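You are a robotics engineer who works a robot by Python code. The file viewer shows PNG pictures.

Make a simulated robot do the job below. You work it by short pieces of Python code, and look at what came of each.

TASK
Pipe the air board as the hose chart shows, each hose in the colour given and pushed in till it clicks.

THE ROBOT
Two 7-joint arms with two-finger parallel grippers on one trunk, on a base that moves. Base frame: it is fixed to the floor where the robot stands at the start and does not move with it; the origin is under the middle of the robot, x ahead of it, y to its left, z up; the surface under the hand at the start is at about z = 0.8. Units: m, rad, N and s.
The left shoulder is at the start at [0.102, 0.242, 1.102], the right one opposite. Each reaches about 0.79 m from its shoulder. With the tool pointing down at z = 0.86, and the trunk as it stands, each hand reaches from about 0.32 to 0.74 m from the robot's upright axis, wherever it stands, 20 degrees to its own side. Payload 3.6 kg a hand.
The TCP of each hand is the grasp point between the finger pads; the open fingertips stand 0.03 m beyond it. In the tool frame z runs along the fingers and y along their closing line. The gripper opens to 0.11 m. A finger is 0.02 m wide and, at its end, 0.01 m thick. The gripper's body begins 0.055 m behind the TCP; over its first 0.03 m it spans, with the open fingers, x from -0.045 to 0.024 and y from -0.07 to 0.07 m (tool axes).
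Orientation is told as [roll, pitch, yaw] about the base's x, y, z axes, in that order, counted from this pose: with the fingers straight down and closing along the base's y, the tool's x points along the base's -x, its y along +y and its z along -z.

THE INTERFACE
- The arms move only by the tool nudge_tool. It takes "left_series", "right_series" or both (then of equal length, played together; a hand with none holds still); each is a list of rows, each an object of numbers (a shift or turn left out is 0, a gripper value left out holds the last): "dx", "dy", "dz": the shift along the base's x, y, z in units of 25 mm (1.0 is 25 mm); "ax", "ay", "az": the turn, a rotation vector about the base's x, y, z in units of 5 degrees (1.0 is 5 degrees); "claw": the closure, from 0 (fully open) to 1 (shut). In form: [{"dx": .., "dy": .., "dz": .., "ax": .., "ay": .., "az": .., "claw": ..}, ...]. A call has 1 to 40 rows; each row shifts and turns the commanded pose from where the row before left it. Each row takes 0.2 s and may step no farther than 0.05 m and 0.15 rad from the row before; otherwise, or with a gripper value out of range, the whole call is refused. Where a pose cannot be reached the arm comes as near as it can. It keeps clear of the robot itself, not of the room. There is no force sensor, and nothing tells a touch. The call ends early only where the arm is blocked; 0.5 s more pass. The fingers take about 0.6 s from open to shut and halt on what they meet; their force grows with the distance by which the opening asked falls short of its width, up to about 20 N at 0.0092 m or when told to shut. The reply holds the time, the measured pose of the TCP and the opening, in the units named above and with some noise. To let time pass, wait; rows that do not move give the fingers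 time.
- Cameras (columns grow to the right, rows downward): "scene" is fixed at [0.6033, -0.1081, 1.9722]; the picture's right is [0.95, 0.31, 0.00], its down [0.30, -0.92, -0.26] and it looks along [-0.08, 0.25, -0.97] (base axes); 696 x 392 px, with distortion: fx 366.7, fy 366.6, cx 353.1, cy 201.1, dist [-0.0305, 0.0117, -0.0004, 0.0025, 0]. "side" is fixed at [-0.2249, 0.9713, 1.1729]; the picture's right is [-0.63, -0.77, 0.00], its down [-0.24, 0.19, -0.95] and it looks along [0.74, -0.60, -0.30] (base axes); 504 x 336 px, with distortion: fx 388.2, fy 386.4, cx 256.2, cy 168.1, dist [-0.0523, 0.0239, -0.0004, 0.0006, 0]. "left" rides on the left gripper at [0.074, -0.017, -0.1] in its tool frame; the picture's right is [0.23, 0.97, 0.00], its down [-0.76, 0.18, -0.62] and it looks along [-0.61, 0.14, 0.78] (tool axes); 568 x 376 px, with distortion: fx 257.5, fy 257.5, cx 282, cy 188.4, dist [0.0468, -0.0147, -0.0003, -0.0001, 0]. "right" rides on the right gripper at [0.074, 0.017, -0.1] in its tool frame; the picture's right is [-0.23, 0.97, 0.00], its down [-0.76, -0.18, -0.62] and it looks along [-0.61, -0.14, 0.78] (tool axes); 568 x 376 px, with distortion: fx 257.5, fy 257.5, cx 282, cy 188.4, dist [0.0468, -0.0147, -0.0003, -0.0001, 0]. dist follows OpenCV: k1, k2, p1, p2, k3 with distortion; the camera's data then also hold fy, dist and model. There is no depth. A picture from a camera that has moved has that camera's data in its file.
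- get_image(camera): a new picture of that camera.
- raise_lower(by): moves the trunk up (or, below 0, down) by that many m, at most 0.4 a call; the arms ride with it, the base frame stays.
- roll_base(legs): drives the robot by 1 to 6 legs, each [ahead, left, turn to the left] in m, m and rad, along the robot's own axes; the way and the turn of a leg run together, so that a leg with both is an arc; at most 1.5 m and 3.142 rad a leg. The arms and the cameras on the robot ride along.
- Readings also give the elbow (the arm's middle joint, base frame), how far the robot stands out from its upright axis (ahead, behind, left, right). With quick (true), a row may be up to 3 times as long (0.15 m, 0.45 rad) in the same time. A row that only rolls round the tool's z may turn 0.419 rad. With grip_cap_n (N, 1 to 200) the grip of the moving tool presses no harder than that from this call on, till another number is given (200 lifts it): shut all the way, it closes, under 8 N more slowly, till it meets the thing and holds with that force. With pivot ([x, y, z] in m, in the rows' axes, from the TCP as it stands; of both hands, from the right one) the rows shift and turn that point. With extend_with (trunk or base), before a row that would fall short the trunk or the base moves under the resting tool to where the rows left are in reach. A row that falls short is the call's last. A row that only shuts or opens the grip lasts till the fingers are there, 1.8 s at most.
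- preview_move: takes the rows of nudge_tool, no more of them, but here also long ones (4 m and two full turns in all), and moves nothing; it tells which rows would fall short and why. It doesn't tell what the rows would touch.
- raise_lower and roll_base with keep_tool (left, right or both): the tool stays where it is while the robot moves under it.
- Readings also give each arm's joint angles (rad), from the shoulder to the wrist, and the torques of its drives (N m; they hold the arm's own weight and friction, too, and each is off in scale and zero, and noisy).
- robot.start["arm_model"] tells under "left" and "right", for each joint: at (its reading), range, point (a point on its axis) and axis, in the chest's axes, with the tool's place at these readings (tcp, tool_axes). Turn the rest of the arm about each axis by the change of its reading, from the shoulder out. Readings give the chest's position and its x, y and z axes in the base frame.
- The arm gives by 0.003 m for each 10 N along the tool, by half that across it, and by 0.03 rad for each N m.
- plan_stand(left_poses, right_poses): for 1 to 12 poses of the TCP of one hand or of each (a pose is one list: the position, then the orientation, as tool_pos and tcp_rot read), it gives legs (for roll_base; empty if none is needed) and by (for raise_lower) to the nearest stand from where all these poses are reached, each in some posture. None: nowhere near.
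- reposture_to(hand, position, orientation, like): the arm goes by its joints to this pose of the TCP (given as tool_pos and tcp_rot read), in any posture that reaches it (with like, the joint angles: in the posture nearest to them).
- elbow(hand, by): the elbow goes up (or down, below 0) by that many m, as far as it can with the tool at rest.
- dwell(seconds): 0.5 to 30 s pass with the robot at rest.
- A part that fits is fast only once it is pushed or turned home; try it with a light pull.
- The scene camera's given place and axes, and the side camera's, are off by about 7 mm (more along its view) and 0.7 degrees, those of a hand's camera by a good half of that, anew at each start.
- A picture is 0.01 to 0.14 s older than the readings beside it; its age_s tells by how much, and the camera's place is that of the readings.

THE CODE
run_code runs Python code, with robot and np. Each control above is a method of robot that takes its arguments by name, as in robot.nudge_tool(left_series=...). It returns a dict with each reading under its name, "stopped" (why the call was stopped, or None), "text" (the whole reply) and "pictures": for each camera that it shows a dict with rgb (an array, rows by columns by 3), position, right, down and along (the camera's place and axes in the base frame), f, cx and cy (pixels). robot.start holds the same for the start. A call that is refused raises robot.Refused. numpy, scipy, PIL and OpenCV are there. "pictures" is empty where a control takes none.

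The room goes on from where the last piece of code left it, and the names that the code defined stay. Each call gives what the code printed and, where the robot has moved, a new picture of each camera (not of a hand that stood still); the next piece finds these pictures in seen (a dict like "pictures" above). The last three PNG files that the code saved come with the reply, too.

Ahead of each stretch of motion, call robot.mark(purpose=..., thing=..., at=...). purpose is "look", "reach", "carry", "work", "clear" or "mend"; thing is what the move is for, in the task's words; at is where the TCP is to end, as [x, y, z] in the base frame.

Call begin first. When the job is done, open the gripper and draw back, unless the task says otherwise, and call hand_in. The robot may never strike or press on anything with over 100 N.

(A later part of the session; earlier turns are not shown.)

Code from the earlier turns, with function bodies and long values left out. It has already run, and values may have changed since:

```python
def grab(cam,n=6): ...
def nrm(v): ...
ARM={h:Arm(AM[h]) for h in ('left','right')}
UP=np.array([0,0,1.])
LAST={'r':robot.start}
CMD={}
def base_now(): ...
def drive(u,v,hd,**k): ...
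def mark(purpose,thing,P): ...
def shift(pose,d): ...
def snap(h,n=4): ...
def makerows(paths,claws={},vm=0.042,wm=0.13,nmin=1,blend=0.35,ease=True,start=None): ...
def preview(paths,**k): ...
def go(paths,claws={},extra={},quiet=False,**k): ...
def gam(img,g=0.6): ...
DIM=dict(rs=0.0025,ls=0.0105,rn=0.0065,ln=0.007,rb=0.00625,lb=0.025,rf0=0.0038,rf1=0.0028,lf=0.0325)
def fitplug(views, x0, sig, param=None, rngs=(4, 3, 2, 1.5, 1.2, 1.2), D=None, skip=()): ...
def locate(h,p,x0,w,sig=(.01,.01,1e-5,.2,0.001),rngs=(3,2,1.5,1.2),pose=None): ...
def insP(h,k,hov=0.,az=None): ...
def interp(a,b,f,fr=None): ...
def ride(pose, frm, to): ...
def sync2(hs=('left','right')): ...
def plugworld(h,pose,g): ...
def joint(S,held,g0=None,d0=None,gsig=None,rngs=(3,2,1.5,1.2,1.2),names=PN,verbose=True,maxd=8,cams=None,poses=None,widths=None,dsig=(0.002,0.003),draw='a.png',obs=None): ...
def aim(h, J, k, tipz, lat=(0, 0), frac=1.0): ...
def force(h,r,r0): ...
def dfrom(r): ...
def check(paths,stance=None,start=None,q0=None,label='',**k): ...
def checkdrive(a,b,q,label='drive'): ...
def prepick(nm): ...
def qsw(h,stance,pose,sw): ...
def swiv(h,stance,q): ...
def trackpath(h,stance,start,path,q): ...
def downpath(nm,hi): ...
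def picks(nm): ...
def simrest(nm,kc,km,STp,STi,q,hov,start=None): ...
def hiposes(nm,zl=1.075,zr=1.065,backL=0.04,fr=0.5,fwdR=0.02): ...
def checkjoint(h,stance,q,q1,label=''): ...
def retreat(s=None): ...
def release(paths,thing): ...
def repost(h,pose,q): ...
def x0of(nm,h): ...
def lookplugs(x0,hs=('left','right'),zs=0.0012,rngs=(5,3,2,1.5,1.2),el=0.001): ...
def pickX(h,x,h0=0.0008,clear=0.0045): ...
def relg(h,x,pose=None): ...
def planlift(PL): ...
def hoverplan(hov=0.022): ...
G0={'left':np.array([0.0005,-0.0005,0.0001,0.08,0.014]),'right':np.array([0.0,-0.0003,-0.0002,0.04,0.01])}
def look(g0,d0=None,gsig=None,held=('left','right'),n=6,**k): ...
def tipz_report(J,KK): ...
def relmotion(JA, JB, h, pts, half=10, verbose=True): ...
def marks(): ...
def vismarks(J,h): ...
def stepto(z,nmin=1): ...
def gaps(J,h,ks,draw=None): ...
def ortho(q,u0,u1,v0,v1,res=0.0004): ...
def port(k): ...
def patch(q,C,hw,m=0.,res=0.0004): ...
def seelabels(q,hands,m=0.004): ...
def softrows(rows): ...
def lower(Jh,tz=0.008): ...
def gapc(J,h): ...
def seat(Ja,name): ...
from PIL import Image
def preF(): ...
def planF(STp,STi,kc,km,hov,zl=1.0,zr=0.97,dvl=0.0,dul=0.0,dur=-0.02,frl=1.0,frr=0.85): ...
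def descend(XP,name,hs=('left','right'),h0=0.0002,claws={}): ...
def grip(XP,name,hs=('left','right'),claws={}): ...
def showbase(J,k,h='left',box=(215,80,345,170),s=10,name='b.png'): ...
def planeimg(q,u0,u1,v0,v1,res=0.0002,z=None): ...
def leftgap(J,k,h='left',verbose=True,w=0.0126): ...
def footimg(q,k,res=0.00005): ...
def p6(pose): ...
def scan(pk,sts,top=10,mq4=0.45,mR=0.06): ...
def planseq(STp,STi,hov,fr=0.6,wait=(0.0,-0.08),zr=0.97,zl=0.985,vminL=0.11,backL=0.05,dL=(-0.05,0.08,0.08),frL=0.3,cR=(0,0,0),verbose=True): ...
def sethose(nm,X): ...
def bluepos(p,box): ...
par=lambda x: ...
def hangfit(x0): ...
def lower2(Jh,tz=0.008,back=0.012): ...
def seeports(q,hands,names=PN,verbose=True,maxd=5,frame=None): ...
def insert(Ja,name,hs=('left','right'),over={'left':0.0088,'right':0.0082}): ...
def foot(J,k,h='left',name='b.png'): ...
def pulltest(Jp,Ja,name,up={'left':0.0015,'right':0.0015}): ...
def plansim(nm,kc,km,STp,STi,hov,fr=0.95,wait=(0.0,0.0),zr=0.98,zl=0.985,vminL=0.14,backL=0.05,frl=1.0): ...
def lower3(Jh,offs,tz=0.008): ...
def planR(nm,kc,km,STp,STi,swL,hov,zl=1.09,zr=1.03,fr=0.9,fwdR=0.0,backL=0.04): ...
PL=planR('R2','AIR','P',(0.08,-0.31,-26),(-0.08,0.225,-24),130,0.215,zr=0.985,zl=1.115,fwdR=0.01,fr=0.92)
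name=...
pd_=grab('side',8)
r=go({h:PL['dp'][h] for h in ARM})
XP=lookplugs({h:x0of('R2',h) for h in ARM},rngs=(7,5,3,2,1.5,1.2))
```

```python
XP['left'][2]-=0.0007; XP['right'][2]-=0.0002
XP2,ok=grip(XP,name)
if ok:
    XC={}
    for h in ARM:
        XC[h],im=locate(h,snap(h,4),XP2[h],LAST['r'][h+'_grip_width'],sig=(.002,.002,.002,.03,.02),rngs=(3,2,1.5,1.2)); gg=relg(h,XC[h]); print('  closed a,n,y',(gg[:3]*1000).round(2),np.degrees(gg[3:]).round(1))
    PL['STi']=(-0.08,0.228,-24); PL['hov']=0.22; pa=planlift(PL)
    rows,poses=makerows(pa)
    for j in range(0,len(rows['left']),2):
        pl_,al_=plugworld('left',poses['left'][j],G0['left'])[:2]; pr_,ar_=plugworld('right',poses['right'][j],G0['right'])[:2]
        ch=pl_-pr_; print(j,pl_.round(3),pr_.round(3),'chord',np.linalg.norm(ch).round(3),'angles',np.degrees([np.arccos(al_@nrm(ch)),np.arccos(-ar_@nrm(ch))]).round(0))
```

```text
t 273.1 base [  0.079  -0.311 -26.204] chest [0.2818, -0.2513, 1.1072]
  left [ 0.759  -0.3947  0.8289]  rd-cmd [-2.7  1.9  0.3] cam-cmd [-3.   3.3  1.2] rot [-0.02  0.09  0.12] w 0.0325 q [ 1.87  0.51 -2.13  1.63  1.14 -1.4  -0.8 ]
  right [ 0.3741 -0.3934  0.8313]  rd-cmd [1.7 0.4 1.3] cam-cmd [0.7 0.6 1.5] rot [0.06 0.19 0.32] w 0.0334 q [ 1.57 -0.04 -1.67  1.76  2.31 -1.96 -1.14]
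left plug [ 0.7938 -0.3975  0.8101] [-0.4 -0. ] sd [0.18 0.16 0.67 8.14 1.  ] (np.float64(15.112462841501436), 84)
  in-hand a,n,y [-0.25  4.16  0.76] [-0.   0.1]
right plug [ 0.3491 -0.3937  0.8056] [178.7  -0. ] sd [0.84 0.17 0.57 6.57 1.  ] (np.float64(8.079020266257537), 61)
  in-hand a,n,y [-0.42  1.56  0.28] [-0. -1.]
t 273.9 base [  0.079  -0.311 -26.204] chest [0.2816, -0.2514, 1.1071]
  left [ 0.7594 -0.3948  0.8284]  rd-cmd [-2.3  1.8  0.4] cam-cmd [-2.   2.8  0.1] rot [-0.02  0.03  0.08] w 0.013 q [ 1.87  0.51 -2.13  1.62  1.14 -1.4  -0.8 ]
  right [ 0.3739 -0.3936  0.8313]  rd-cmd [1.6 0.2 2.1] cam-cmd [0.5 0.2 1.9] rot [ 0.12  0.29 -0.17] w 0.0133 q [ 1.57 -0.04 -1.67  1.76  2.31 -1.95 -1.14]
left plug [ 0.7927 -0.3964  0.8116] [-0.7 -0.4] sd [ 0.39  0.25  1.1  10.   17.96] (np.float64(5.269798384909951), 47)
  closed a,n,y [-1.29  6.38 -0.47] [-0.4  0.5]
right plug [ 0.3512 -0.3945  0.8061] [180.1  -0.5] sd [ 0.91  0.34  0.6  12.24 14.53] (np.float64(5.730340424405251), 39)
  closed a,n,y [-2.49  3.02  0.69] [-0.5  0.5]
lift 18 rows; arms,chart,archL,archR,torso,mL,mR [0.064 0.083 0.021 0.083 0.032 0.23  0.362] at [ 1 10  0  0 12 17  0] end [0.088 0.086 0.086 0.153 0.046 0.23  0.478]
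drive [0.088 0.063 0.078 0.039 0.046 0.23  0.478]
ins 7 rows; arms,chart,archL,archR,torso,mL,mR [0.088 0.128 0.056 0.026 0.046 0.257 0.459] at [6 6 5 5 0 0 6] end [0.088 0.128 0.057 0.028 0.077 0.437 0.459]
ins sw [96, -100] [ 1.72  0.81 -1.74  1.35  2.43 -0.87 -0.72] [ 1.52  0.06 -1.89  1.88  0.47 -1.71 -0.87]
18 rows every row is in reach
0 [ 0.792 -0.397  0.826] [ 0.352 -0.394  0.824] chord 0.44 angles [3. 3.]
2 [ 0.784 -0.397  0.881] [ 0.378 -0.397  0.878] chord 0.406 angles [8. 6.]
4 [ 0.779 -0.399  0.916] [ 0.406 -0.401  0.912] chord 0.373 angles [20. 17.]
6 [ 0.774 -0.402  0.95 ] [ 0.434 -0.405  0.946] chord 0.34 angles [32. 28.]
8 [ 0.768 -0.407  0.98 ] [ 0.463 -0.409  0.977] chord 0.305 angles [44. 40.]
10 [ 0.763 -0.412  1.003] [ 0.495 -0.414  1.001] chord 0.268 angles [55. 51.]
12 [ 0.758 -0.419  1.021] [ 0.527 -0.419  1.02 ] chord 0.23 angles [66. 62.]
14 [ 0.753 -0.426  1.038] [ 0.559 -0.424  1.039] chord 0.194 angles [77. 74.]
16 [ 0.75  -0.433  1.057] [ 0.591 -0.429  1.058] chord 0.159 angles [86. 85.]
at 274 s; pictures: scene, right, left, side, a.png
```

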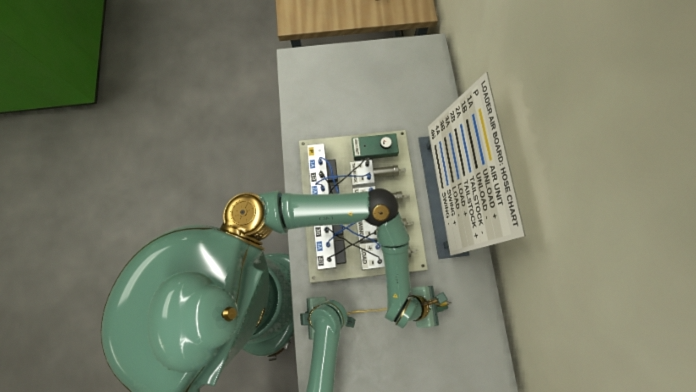

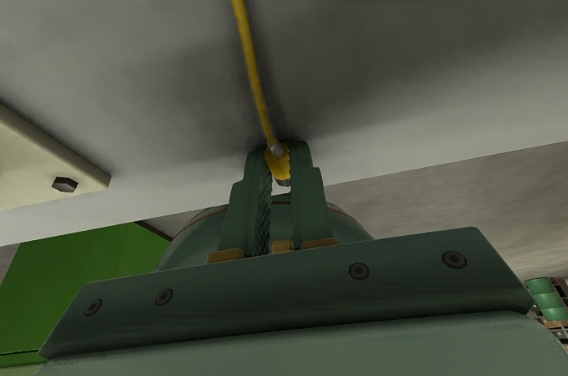

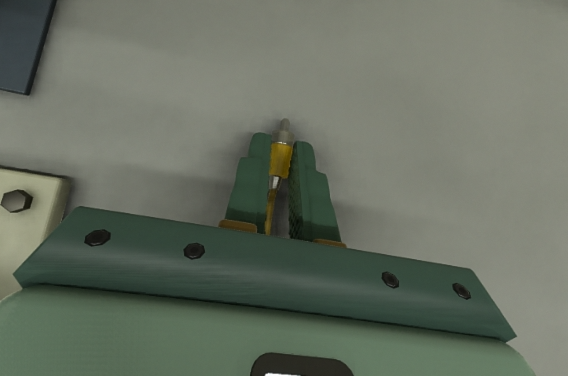

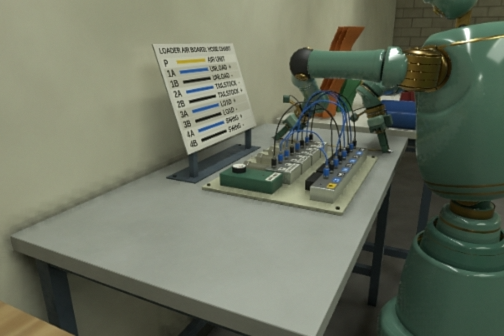

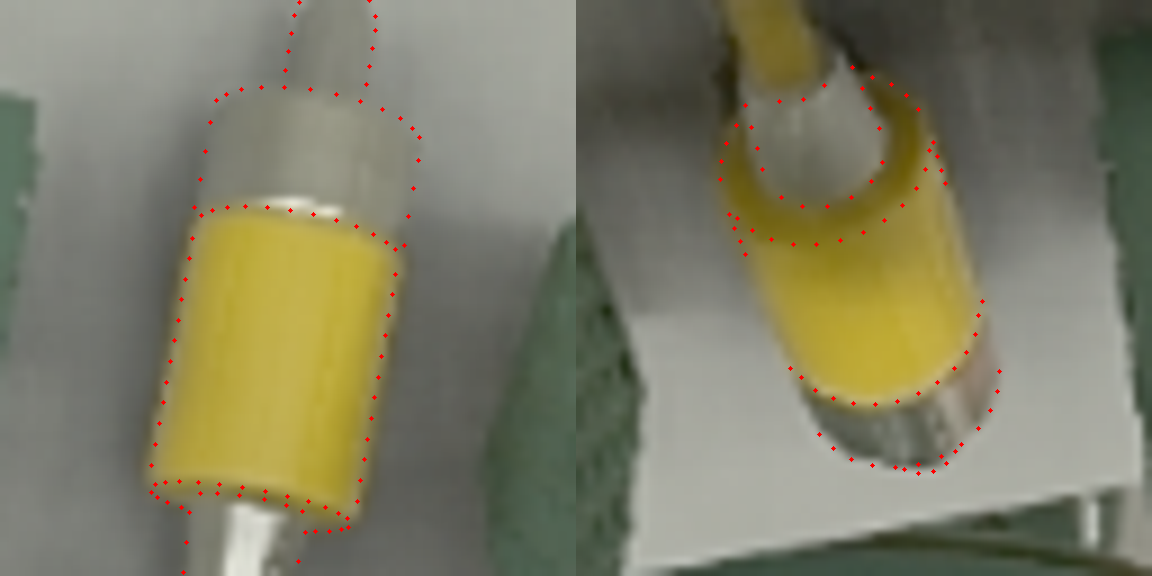

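```python
G0y={'left':np.array([0.0008,-0.0007,0.0001,0.02,0.014]),'right':np.array([0.0005,0.0004,0.0,0.02,0.008])}
GSy={'left':np.array([0.002,0.0005,0.0003,0.05,0.012]),'right':np.array([0.002,0.0004,0.0003,0.04,0.012])}
KK={'left':PL['kc'],'right':PL['km']}; mark('carry',name,insP('right',KK['right'])[0])
r=go(pa)
assert not r['stopped'] and min(r[h+'_grip_width'] for h in ARM)>0.011
checkdrive(base_now(),PL['STi'],{h:np.array(r[h+'_joint angles']) for h in ARM})
```

```text
t 278.0 base [  0.079  -0.311 -26.204] chest [0.2824, -0.2521, 1.1068]
  left [ 0.7492 -0.411   1.094 ]  rd-cmd [-0.5  1.5 -1.7] cam-cmd [ 1.3  0.1 -0. ] rot [-0.24  0.29 -0.21] w 0.013 q [ 2.12  0.79 -1.69  1.29  2.62 -1.32 -0.34]
  right [ 0.5731 -0.4283  1.0875]  rd-cmd [0.1 0.7 0.4] cam-cmd [ 0.8  0.7 -1.6] rot [ 0.13  0.   -0.06] w 0.0133 q [ 1.85  0.07 -1.43  2.02  1.07 -1.92 -1.06]
drive [0.087 0.062 0.079 0.042 0.047 0.239 0.474]
at 278 s; pictures: scene, right, left, side
```

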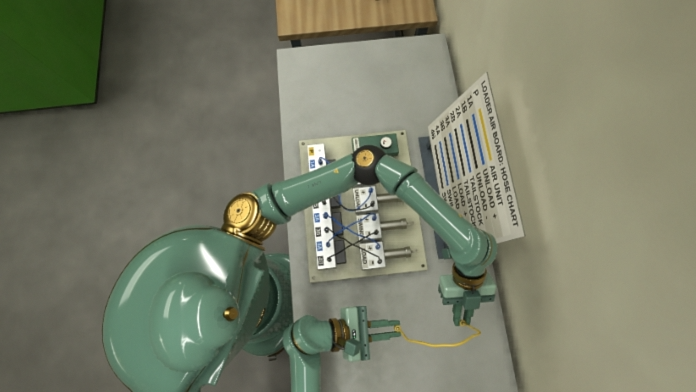

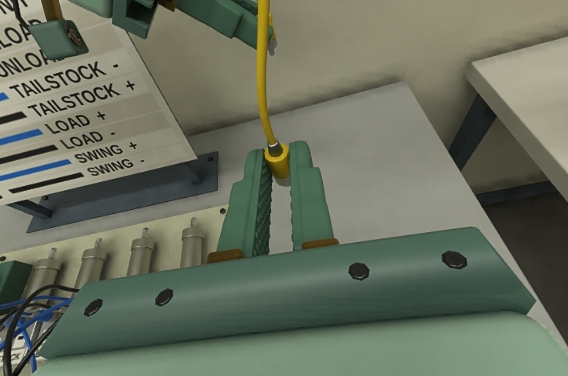

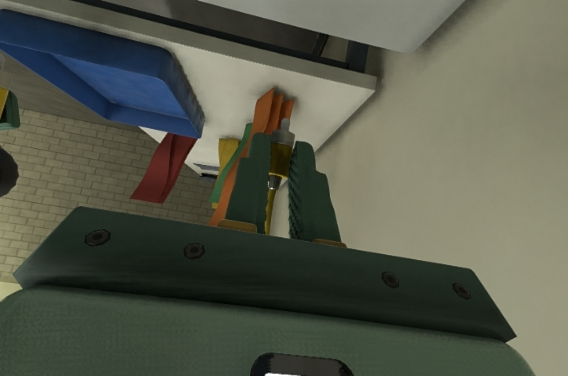

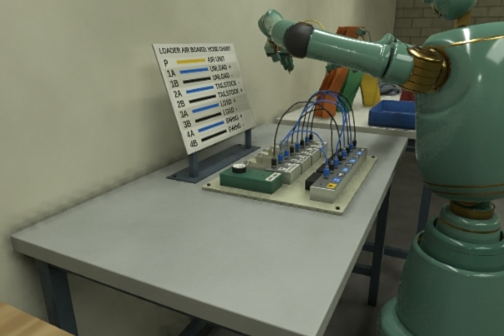

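```python
r=drive(*PL['STi']); print(r['stopped']); sync2(); hoverplan()
Jh=look(G0y,gsig=GSy,rngs=(4,3,2,1.5,1.2,1.2))
```

```text
t 282.3 base [ -0.077   0.229 -24.543] chest [-0.081, 0.1762, 1.106]
  left [0.5997 0.1446 1.0939]  rd-cmd [-0.4 -0.4 -1.5] cam-cmd [ 0.2 -0.4 -0.2] rot [ 0.02  0.01 -0.01] w 0.013 q [ 2.13  0.79 -1.69  1.29  2.62 -1.32 -0.34]
  right [0.4242 0.1229 1.0878]  rd-cmd [-0.7  0.1  2.4] cam-cmd [0. 0. 0.] rot [0. 0. 0.] w 0.0133 q [ 1.85  0.07 -1.43  2.02  1.07 -1.91 -1.06]
None
 6 rows; arms,chart,archL,archR,torso,mL,mR [0.088 0.135 0.056 0.026 0.05  0.267 0.466] at [5 5 4 4 0 0 5] end [0.088 0.135 0.056 0.026 0.071 0.466 0.466]
6 rows every row is in reach
left tip [0.5997 0.1233 1.0511] sd [0.56 0.36 0.42] axis [ 0.013  0.03  -0.999] | g a,n,y [ 1.06 -0.67  0.09] pitch,yaw [1.9 0.8] sd [0.13 0.38 0.14] [0.5 0.4]
right tip [0.4502 0.1225 1.0521] sd [0.59 0.53 0.44] axis [-0.013 -0.001 -1.   ] | g a,n,y [0.74 0.14 0.04] pitch,yaw [0.7 0.2] sd [0.32 0.24 0.14] [0.7 0.5]
  left d [-0.4  1.4 -0.4  0.2 -1.6  0.3] ports ['lU-', 'lS-', 'nU-'] rms 0.06
  right d [ 0.2 -0.  -0.3  0.2  0.8  0.5] ports ['l3A', 'lT+', 'lT-', 'lU+', 'lU-', 'lS+', 'lS-', 'nT+', 'nT-', 'nU+', 'nU-'] rms 0.13
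  edges {('left', 'left'): 51, ('left', 'right'): 20, ('right', 'left'): 53, ('right', 'right'): 30} cost 24.4
left tip - port [  5.26  -6.71 207.69] gap 217.45 gap if centred 220.02
right tip - port [  5.76  -6.99 208.67] gap 218.43 gap if centred 224.57
at 282 s; pictures: scene, right, left, side, a.png
```

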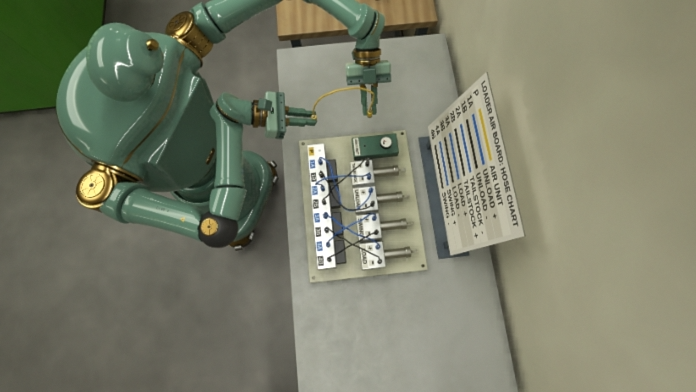

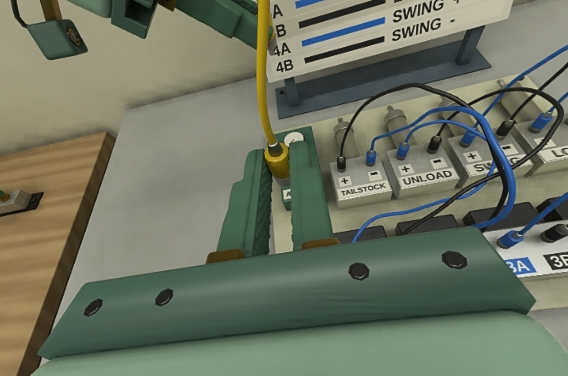

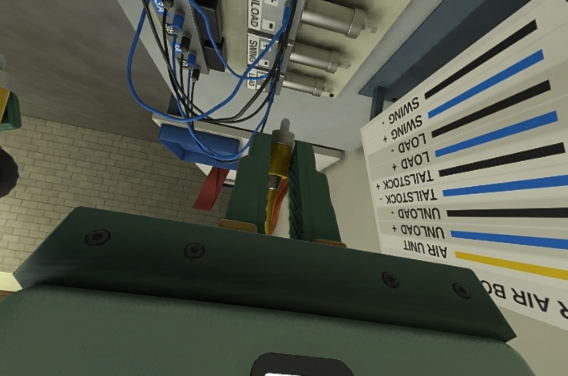

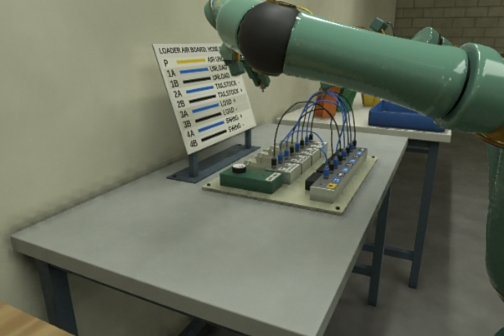

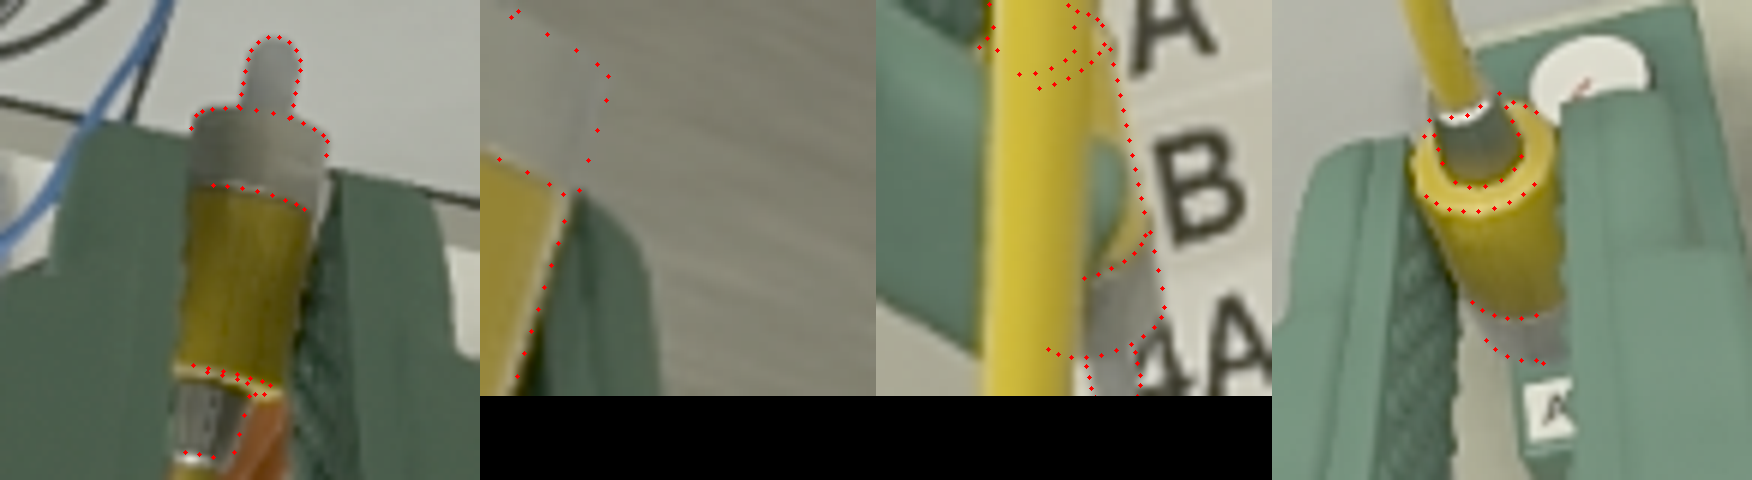

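```python
Ja=lower3(Jh,[(0.12,(0,0)),(0.03,(0,0))])
```

```text
[[0.449 0.124 1.048]
 [0.447 0.126 1.019]
 [0.445 0.128 0.991]
 [0.444 0.129 0.962]
 [0.444 0.129 0.933]
 [0.444 0.129 0.905]
 [0.444 0.129 0.876]
 [0.444 0.129 0.862]]
t 284.9 base [ -0.077   0.229 -24.543] chest [-0.0797, 0.1764, 1.1077]
  left [0.5938 0.1508 0.8937]  rd-cmd [-1.6 -1.7 -0.4] cam-cmd [-0.5  0.9  2.2] rot [-0.01 -0.08  0.07] w 0.013 q [ 1.7   0.86 -1.66  1.39  2.42 -0.92 -0.68]
  right [0.4164 0.1296 0.888 ]  rd-cmd [-2.  -0.1  2.4] cam-cmd [-0.2 -0.9 -0.8] rot [-0.05  0.25  0.18] w 0.0133 q [ 1.52  0.05 -1.85  1.92  0.51 -1.76 -0.88]
left tip [0.595  0.1302 0.8509] sd [0.16 0.29 0.11] axis [-0.001  0.01  -1.   ] | g a,n,y [ 1.34 -1.59  0.15] pitch,yaw [2.4 0.7] sd [0.12 0.29 0.11] [0.6 0.3]
right tip [0.4441 0.1293 0.8514] sd [0.33 0.26 0.29] axis [-0.002 -0.001 -1.   ] | g a,n,y [ 1.28 -0.35 -0.01] pitch,yaw [0.7 0.2] sd [0.29 0.23 0.11] [0.6 0.4]
  left d [ 0.2  2.3 -0.7 -0.3 -1.7 -0.7] ports ['AIR', 'nT+', 'nA1', 'nA2'] rms 0.09
  right d [-0.7 -0.2  0.3 -1.4  2.6  1.2] ports ['AIR', 'l1A', 'l1B', 'lT+', 'nA2'] rms 0.06
  edges {('left', 'left'): 47, ('left', 'right'): 23, ('right', 'left'): 55, ('right', 'right'): 33} cost 20.5
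left tip - port [0.61 0.24 7.46] gap 17.22 gap if centred 17.19
right tip - port [-0.38 -0.18  8.  ] gap 17.77 gap if centred 17.23
at 285 s; pictures: scene, right, left, side, a.png
```

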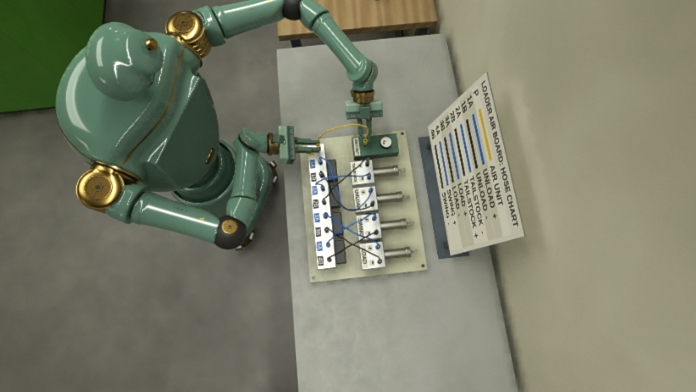

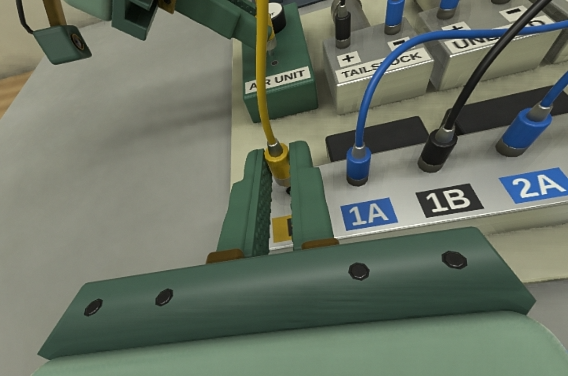

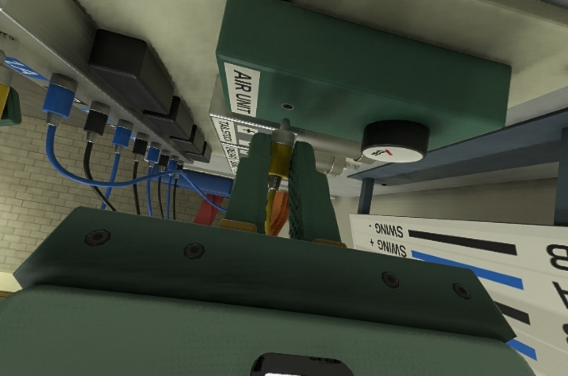

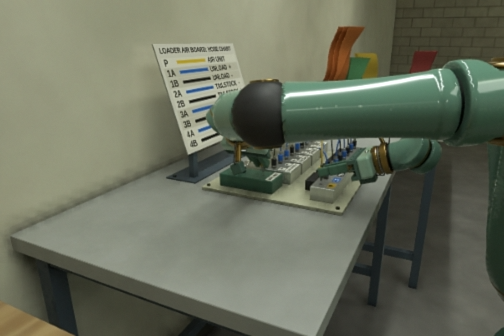

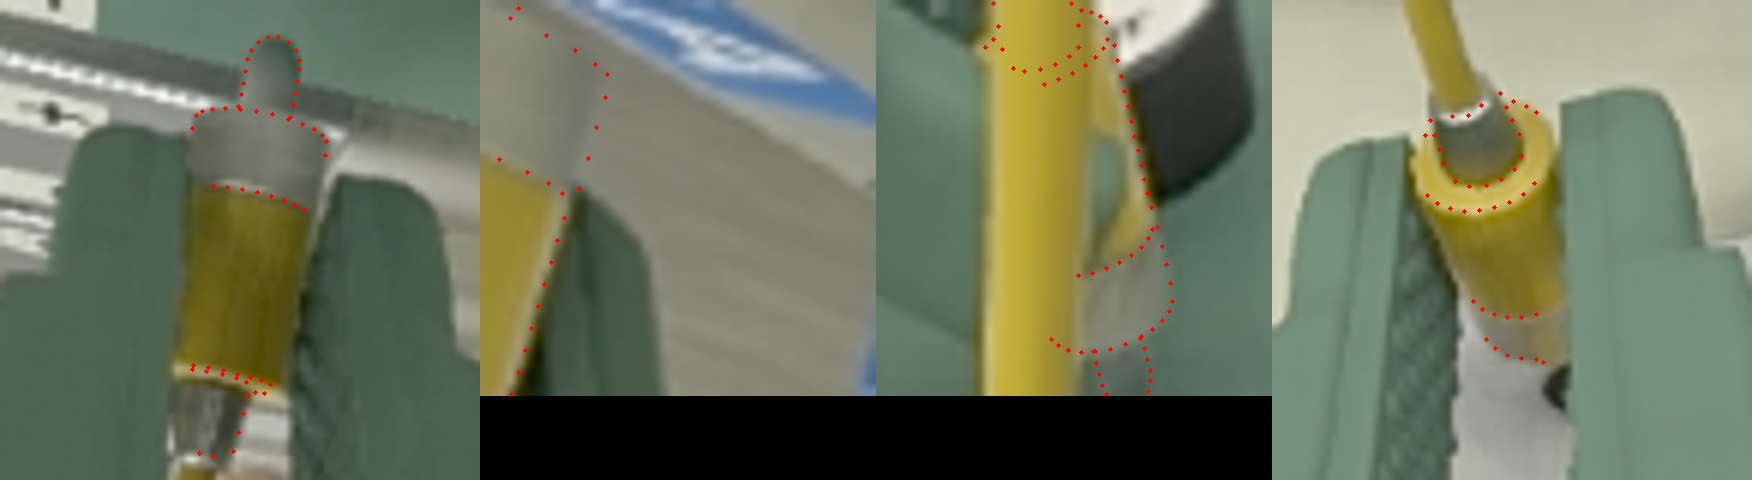

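```python
LAT={'left':(0,-0.0001),'right':(-0.0001,0)}; LATP={'left':(0.0005,0.0005),'right':(0.0004,0.0)}
SKIP={('right','left'),('left','right')}
def status(g0,r0,held=('left','right'),draw='a.png',n=6,d0=None):
    S={c:snap(c,n) for c in ARM}; r=LAST['r']; d=dfrom(r)
    if d0 is None:
        da=dfrom(r0); d0={h:d[h]+np.r_[0.7*(Ja['d'][h][:3]-da[h][:3]),0,0,0] for h in ARM}
    J=joint(S,list(held),g0=g0,d0=d0,gsig={h:np.array([0.002,0.0005,0.0004,0.03,0.01]) for h in held},draw=draw,dsig=(0.002,0.004)); tipz_report(J,KK)
    for h in held: print(h,'force on hand',force(h,r,r0).round(1))
    J['S']=S; return J
Jp,ok=insert(Ja,name); print([round(gapc(Jp,h),2) for h in ARM])
if ok: foot(Jp,'AIR')
```

```text
left entry: lag mm 2.0 force [ 1.6 -0.1  2.2]
right entry: lag mm 1.6 force [-0.2 -2.5  5. ]
t 287.7 base [ -0.077   0.229 -24.543] chest [-0.0823, 0.175, 1.1056]
  left [0.593  0.1526 0.8774]  rd-cmd [-2.2 -0.5  9.5] cam-cmd [-0.9 -0.3 10. ] rot [-0.85 -0.26  0.06] w 0.013 q [ 1.66  0.85 -1.66  1.37  2.44 -0.88 -0.76]
  right [0.4176 0.1291 0.8687]  rd-cmd [-1.3 -0.9  9.1] cam-cmd [-0.8 -0.5  7.3] rot [ 0.1  -1.29 -0.07] w 0.0133 q [ 1.5   0.04 -1.9   1.88  0.43 -1.74 -0.84]
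left tip [0.5944 0.1294 0.8228] sd [2.05 2.19 2.02] axis [ 0.004 -0.024 -1.   ] | g a,n,y [ 1.2  -1.56  0.23] pitch,yaw [1.8 0.8] sd [0.23 0.49 0.22] [1.6 0.5]
right tip [0.4461 0.1291 0.8219] sd [2.16 2.04 2.07] axis [ 0.033  0.003 -0.999] | g a,n,y [ 1.17 -0.32  0.02] pitch,yaw [0.2 0.2] sd [0.54 0.46 0.15] [1.3 0.5]
  left d [ -0.6   2.1  -3.3 -13.7  -4.1   0.7] ports [] rms 
  right d [ -0.3  -0.6  -4.1   1.8 -22.3  -1.6] ports [] rms 
  edges {('left', 'left'): 13, ('right', 'right'): 21} cost 4.0
left tip - port [ -0.04  -0.58 -20.66] gap -10.9 gap if centred -10.8
right tip - port [  1.65  -0.34 -21.56] gap -11.8 gap if centred -10.2
left force on hand [ 1.9 -3.3 13.7]
right force on hand [-1.7 -2.7 20.4]
[np.float64(-10.9), np.float64(-10.2)]
Traceback (most recent call last):
  File "code153", line 15, in foot
    z,q=leftgap(J,k,h); im=footimg(q,k); pr=im[:,150:210].astype(float).mean((1,2)); g=np.gradient(gaussian_filter(pr,3)); j=200+np.argmax(g[200:280]); print('foot z mm',round((0.012-j*0.00005)*1000,2))
        ~~~~~~~^^^^^^^
  File "code112", line 7, in leftgap
    o=least_squares(lambda d:np.r_[(proj(camT(p,h,dpose(pose,d)),X)-U).ravel()/0.12,d/np.array([.002]*3+[.005]*3)],d,x_scale=0.001,loss='soft_l1'); d=o.x
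  File "code112", line 7, in <lambda>
    o=least_squares(lambda d:np.r_[(proj(camT(p,h,dpose(pose,d)),X)-U).ravel()/0.12,d/np.array([.002]*3+[.005]*3)],d,x_scale=0.001,loss='soft_l1'); d=o.x
                                    ~~~~^^^^^^^^^^^^^^^^^^^^^^^^^^^
  File "code3", line 10, in proj
    X=np.atleast_2d(X); Y=(X-c)@R
                           ~^~
ValueError: operands could not be broadcast together with shapes (1,0) (3,)
at 288 s; pictures: scene, right, left, side, a.png
```

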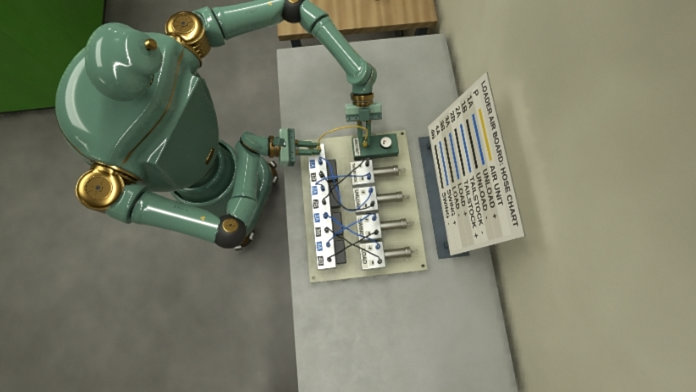

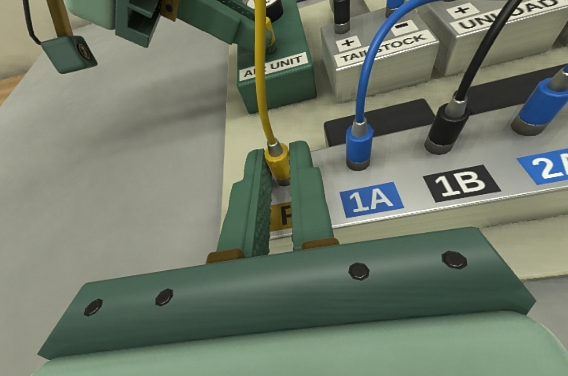

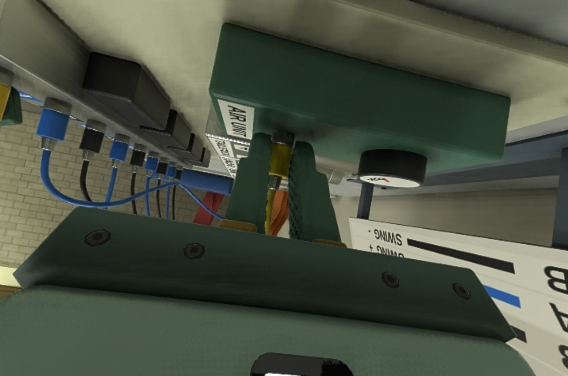

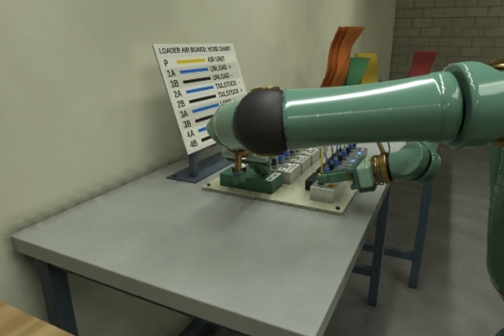

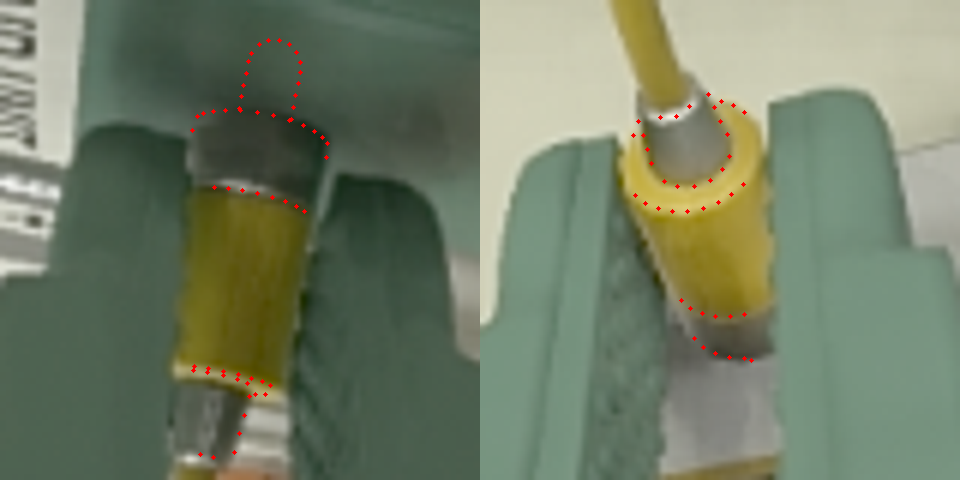

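```python
Jp=status(Ja['g'],Ja['r'],d0={'left':np.array([-0.001,0.0023,0.0085,-0.015,-0.004,0.001]),'right':np.array([-0.0015,-0.0003,0.008,0.001,-0.022,0.0])},n=8)
print([round(gapc(Jp,h),2) for h in ARM]); foot(Jp,'AIR')
gaps(Jp,'right',['1A','1B','2A','T+','T-','AIR'],draw=None); gaps(Jp,'left',['1A','1B','2A','2B','3A'],draw=None)
showbase(Jp,'AIR',name='c.png')
```

```text
left tip [0.5945 0.1294 0.8338] sd [0.36 1.78 0.53] axis [ 0.004 -0.023 -1.   ] | g a,n,y [ 1.22 -1.54  0.19] pitch,yaw [1.9 0.8] sd [0.2  0.46 0.18] [1.4 0.5]
right tip [0.4449 0.1293 0.834 ] sd [0.62 0.34 0.6 ] axis [ 0.039  0.    -0.999] | g a,n,y [ 1.19 -0.37  0.03] pitch,yaw [-0.1  0.3] sd [0.54 0.43 0.15] [1.  0.5]
  left d [ -0.5   2.1   7.8 -14.1  -4.2   1.2] ports ['nA1', 'nA2'] rms 0.02
  right d [ -1.7  -0.2   8.    0.  -23.3  -2.3] ports ['l1A', 'l1B', 'lT+', 'lT-', 'lU+', 'nT-'] rms 0.15
  edges {('left', 'left'): 23, ('right', 'right'): 27} cost 8.7
left tip - port [ 0.1  -0.57 -9.65] gap 0.11 gap if centred 0.21
right tip - port [ 0.49 -0.12 -9.45] gap 0.31 gap if centred 0.43
left force on hand [ 1.9 -3.3 13.7]
right force on hand [-1.7 -2.7 20.4]
[np.float64(0.11), np.float64(0.43)]
['nA1', 'nA2'] rms 0.01 d [-0.  -0.1 -0.   0.6 -0.   0.3] | plug [-0.05 -0.02 -0.   10.57 -2.38] sd 0.15 (np.float64(2.8219875142629327), 15)
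foot z mm -0.45
  right 1A gap mm 0.67 +- 0.24 50
  right 1B gap mm -0.05 +- 0.21 50
  right 2A gap mm 0.33 +- 0.17 49
  right T+ gap mm 0.5 +- 0.14 38
  right AIR gap mm 0.43 +- 0.17 26
  left 1A gap mm 0.5 +- 0.07 55
  left 1B gap mm 0.93 +- 0.07 67
  left 2A gap mm 0.41 +- 0.09 56
  left 2B gap mm 0.62 +- 0.1 56
  left 3A gap mm 0.62 +- 0.18 61
at 288 s; pictures: a.png, b.png, c.png
```

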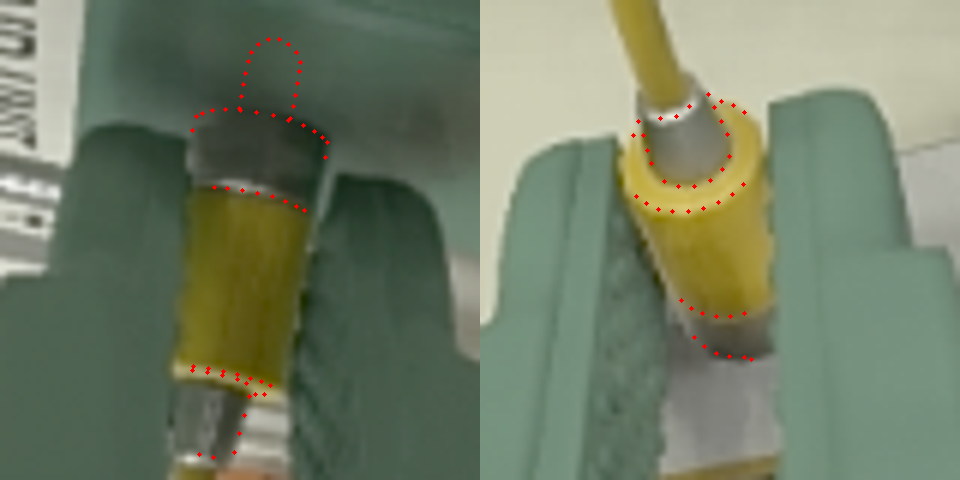

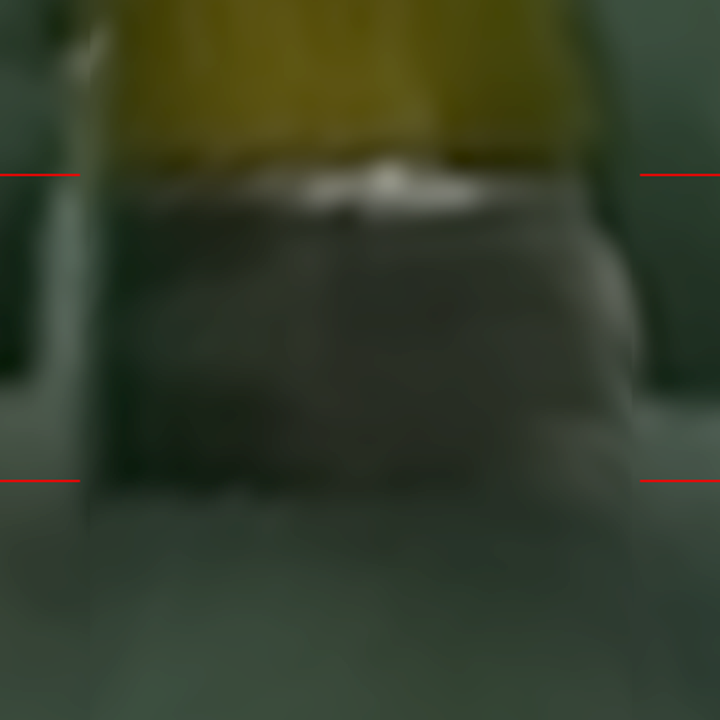

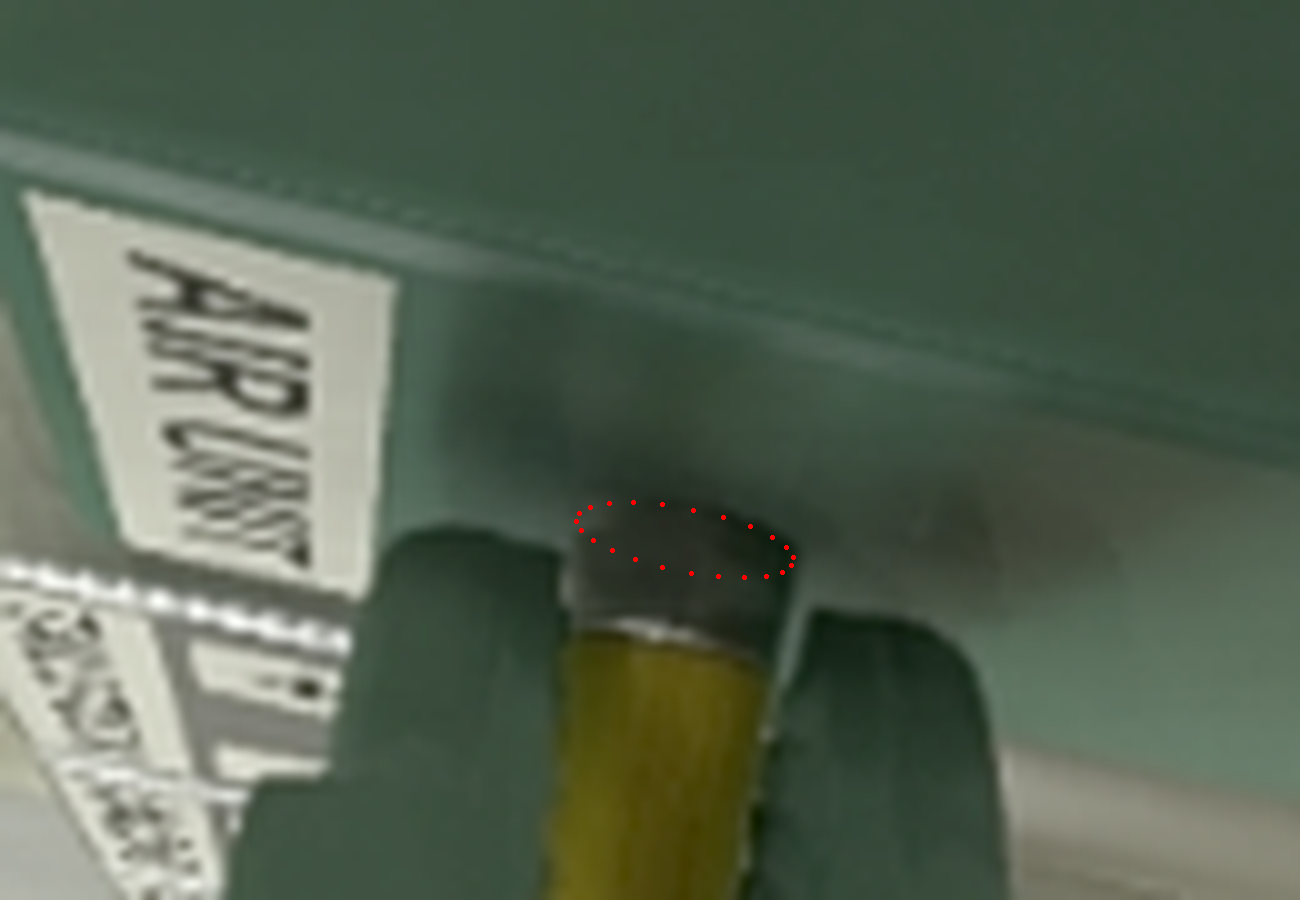

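```python
def lowview(J,ks,name='b.png',h='left'):
    q=J['Q'][h]; ims=[]
    for k in ks: ims.append(footimg(q,k))
    Image.fromarray(np.hstack(ims)).save(name)
lowview(Jp,['P','1A','1B','2A'])
q=Jp['Q']['left']; hd=[(Jp['pose'][c],0.013) for c in ARM]
x,sd,c=fitplug([(q,hd)],[0,0,0],[0.0002,0.0002,0.003],param=lambda x:(port('P')+x,-UP),rngs=(2,1.5,1.2),skip=('s','t','f','fh')); print(x*1000,sd*1000,c)
Image.fromarray(gam(np.clip(Jp['S']['left']['rgbf'],0,255).astype(np.uint8)[40:170,0:150],0.65)).resize((1200,1040),Image.LANCZOS).save('c.png')
```

```text
[-0.0168  0.0135  0.5083] [0.1325 0.1553 0.2118] (np.float64(3.1626621265229824), 16)
at 288 s; pictures: b.png, c.png
```

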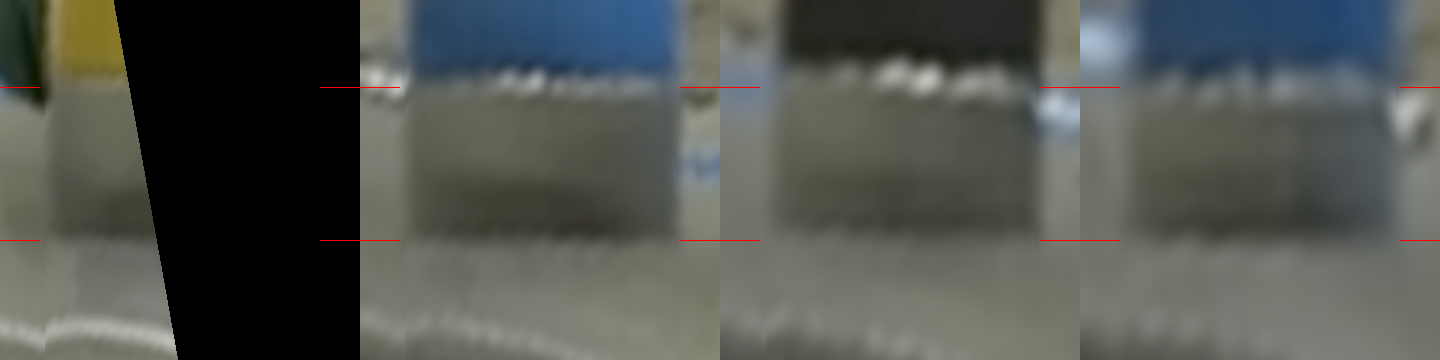

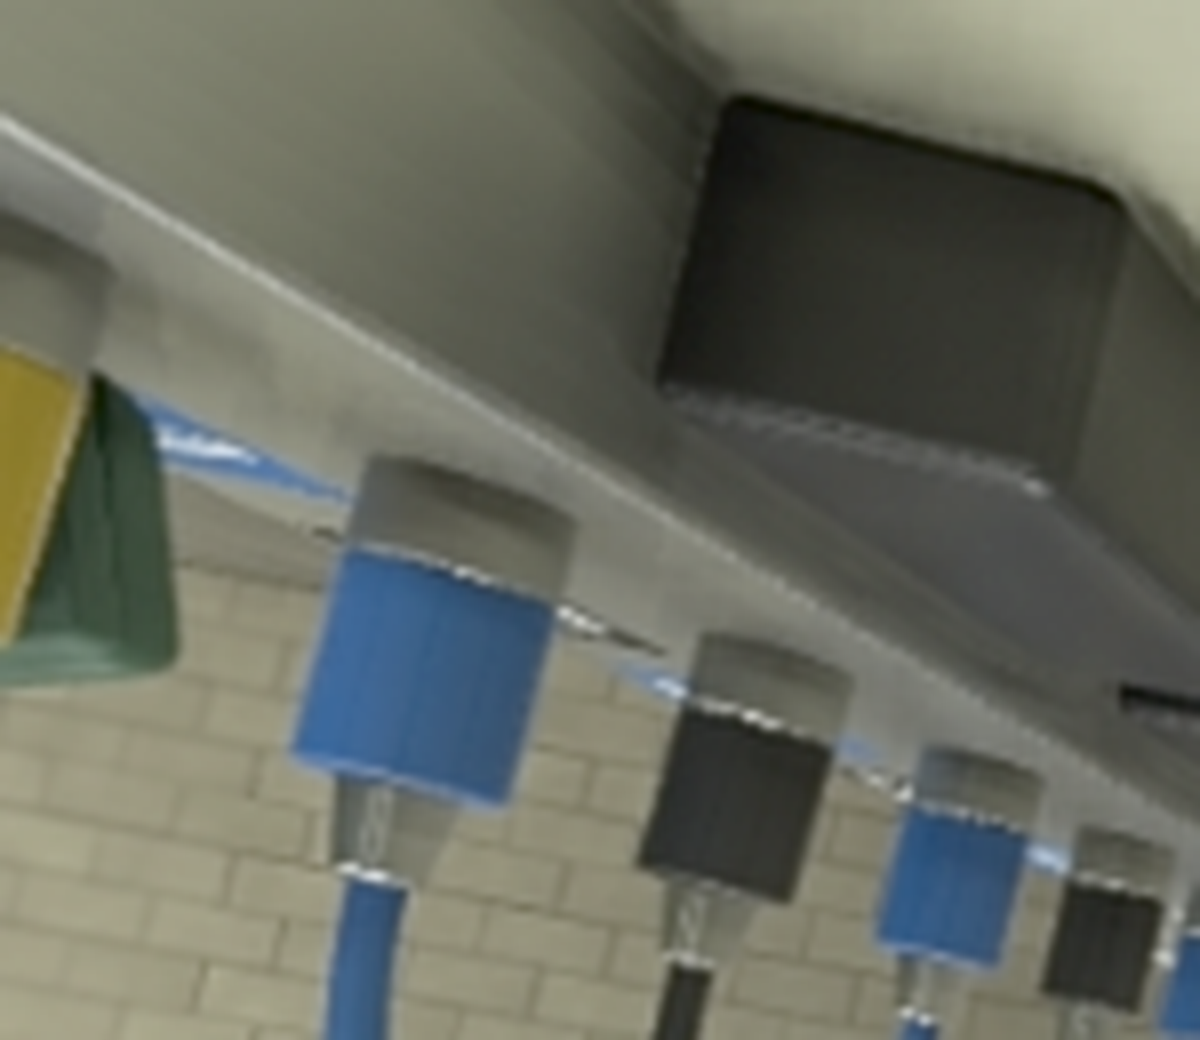

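```python
t={'left':[aim('left',Ja,'AIR',-DIM['ls']+0.0015,LAT['left'])],'right':[aim('right',Ja,'P',-DIM['ls']+0.0014,LAT['right'])]}
mark('work',name,t['right'][0][0]); go(t,nmin=2)
Jq=status(Jp['g'],Ja['r'],d0={'left':np.array([0.0,0.0023,-0.0018,-0.002,0.001,0.0]),'right':np.array([-0.0007,-0.0003,-0.001,0.0,0.003,0.001])},n=8)
foot(Jq,'AIR',name='c.png'); relmotion(Jp,Jq,'right',vismarks(Jp,'right')); lowview(Jq,['P','1A','1B','2A'])
```

```text
t 288.6 base [ -0.077   0.229 -24.543] chest [-0.0782, 0.1764, 1.106]
  left [0.5948 0.152  0.8764]  rd-cmd [ 0.1 -0.6 -1.8] cam-cmd [-0.4 -1.2 -2.3] rot [ 0.37  0.27 -0.06] w 0.013 q [ 1.67  0.85 -1.67  1.38  2.44 -0.9  -0.73]
  right [0.4174 0.1298 0.8691]  rd-cmd [-1.1 -0.1 -0.1] cam-cmd [-1.1 -0.4 -1.7] rot [ 0.32  0.31 -0.03] w 0.0133 q [ 1.51  0.04 -1.88  1.9   0.47 -1.74 -0.85]
left tip [0.5945 0.1288 0.8337] sd [0.36 1.76 0.55] axis [ 0.    -0.016 -1.   ] | g a,n,y [ 1.17 -1.5   0.2 ] pitch,yaw [1.5 0.9] sd [0.2  0.46 0.18] [1.4 0.5]
right tip [0.4451 0.1292 0.8338] sd [0.6  0.34 0.6 ] axis [ 0.023  0.001 -1.   ] | g a,n,y [ 1.11 -0.35  0.04] pitch,yaw [-0.7  0.3] sd [0.54 0.43 0.15] [1.  0.5]
  left d [ 0.2  1.5 -2.3 -0.3  0.9 -0. ] ports ['nA1', 'nA2'] rms 0.04
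  right d [-0.5 -0.4 -1.1  2.2  3.2 -0.1] ports ['l1A', 'l1B', 'lT+', 'nT-', 'nA2'] rms 0.04
  edges {('left', 'left'): 23, ('right', 'right'): 27} cost 6.0
left tip - port [ 0.1  -1.18 -9.69] gap 0.07 gap if centred 0.38
right tip - port [ 0.69 -0.21 -9.59] gap 0.17 gap if centred 0.73
left force on hand [-0.5 -4.  -5.6]
right force on hand [ 1.   0.6 -3.8]
['nA1', 'nA2'] rms 0.01 d [-0.  -0.4 -0.1  1.2 -0.   0.1] | plug [-0.06 -0.03  0.15  7.36 -3.29] sd 0.15 (np.float64(3.1632973232282993), 15)
foot z mm -0.3
right 8 patches rms 0.19 rot mrad [ 1.4 28.4  2. ] collar moved mm [-0.06  0.06  0.25]
at 289 s; pictures: scene, side, a.png, c.png, b.png
```

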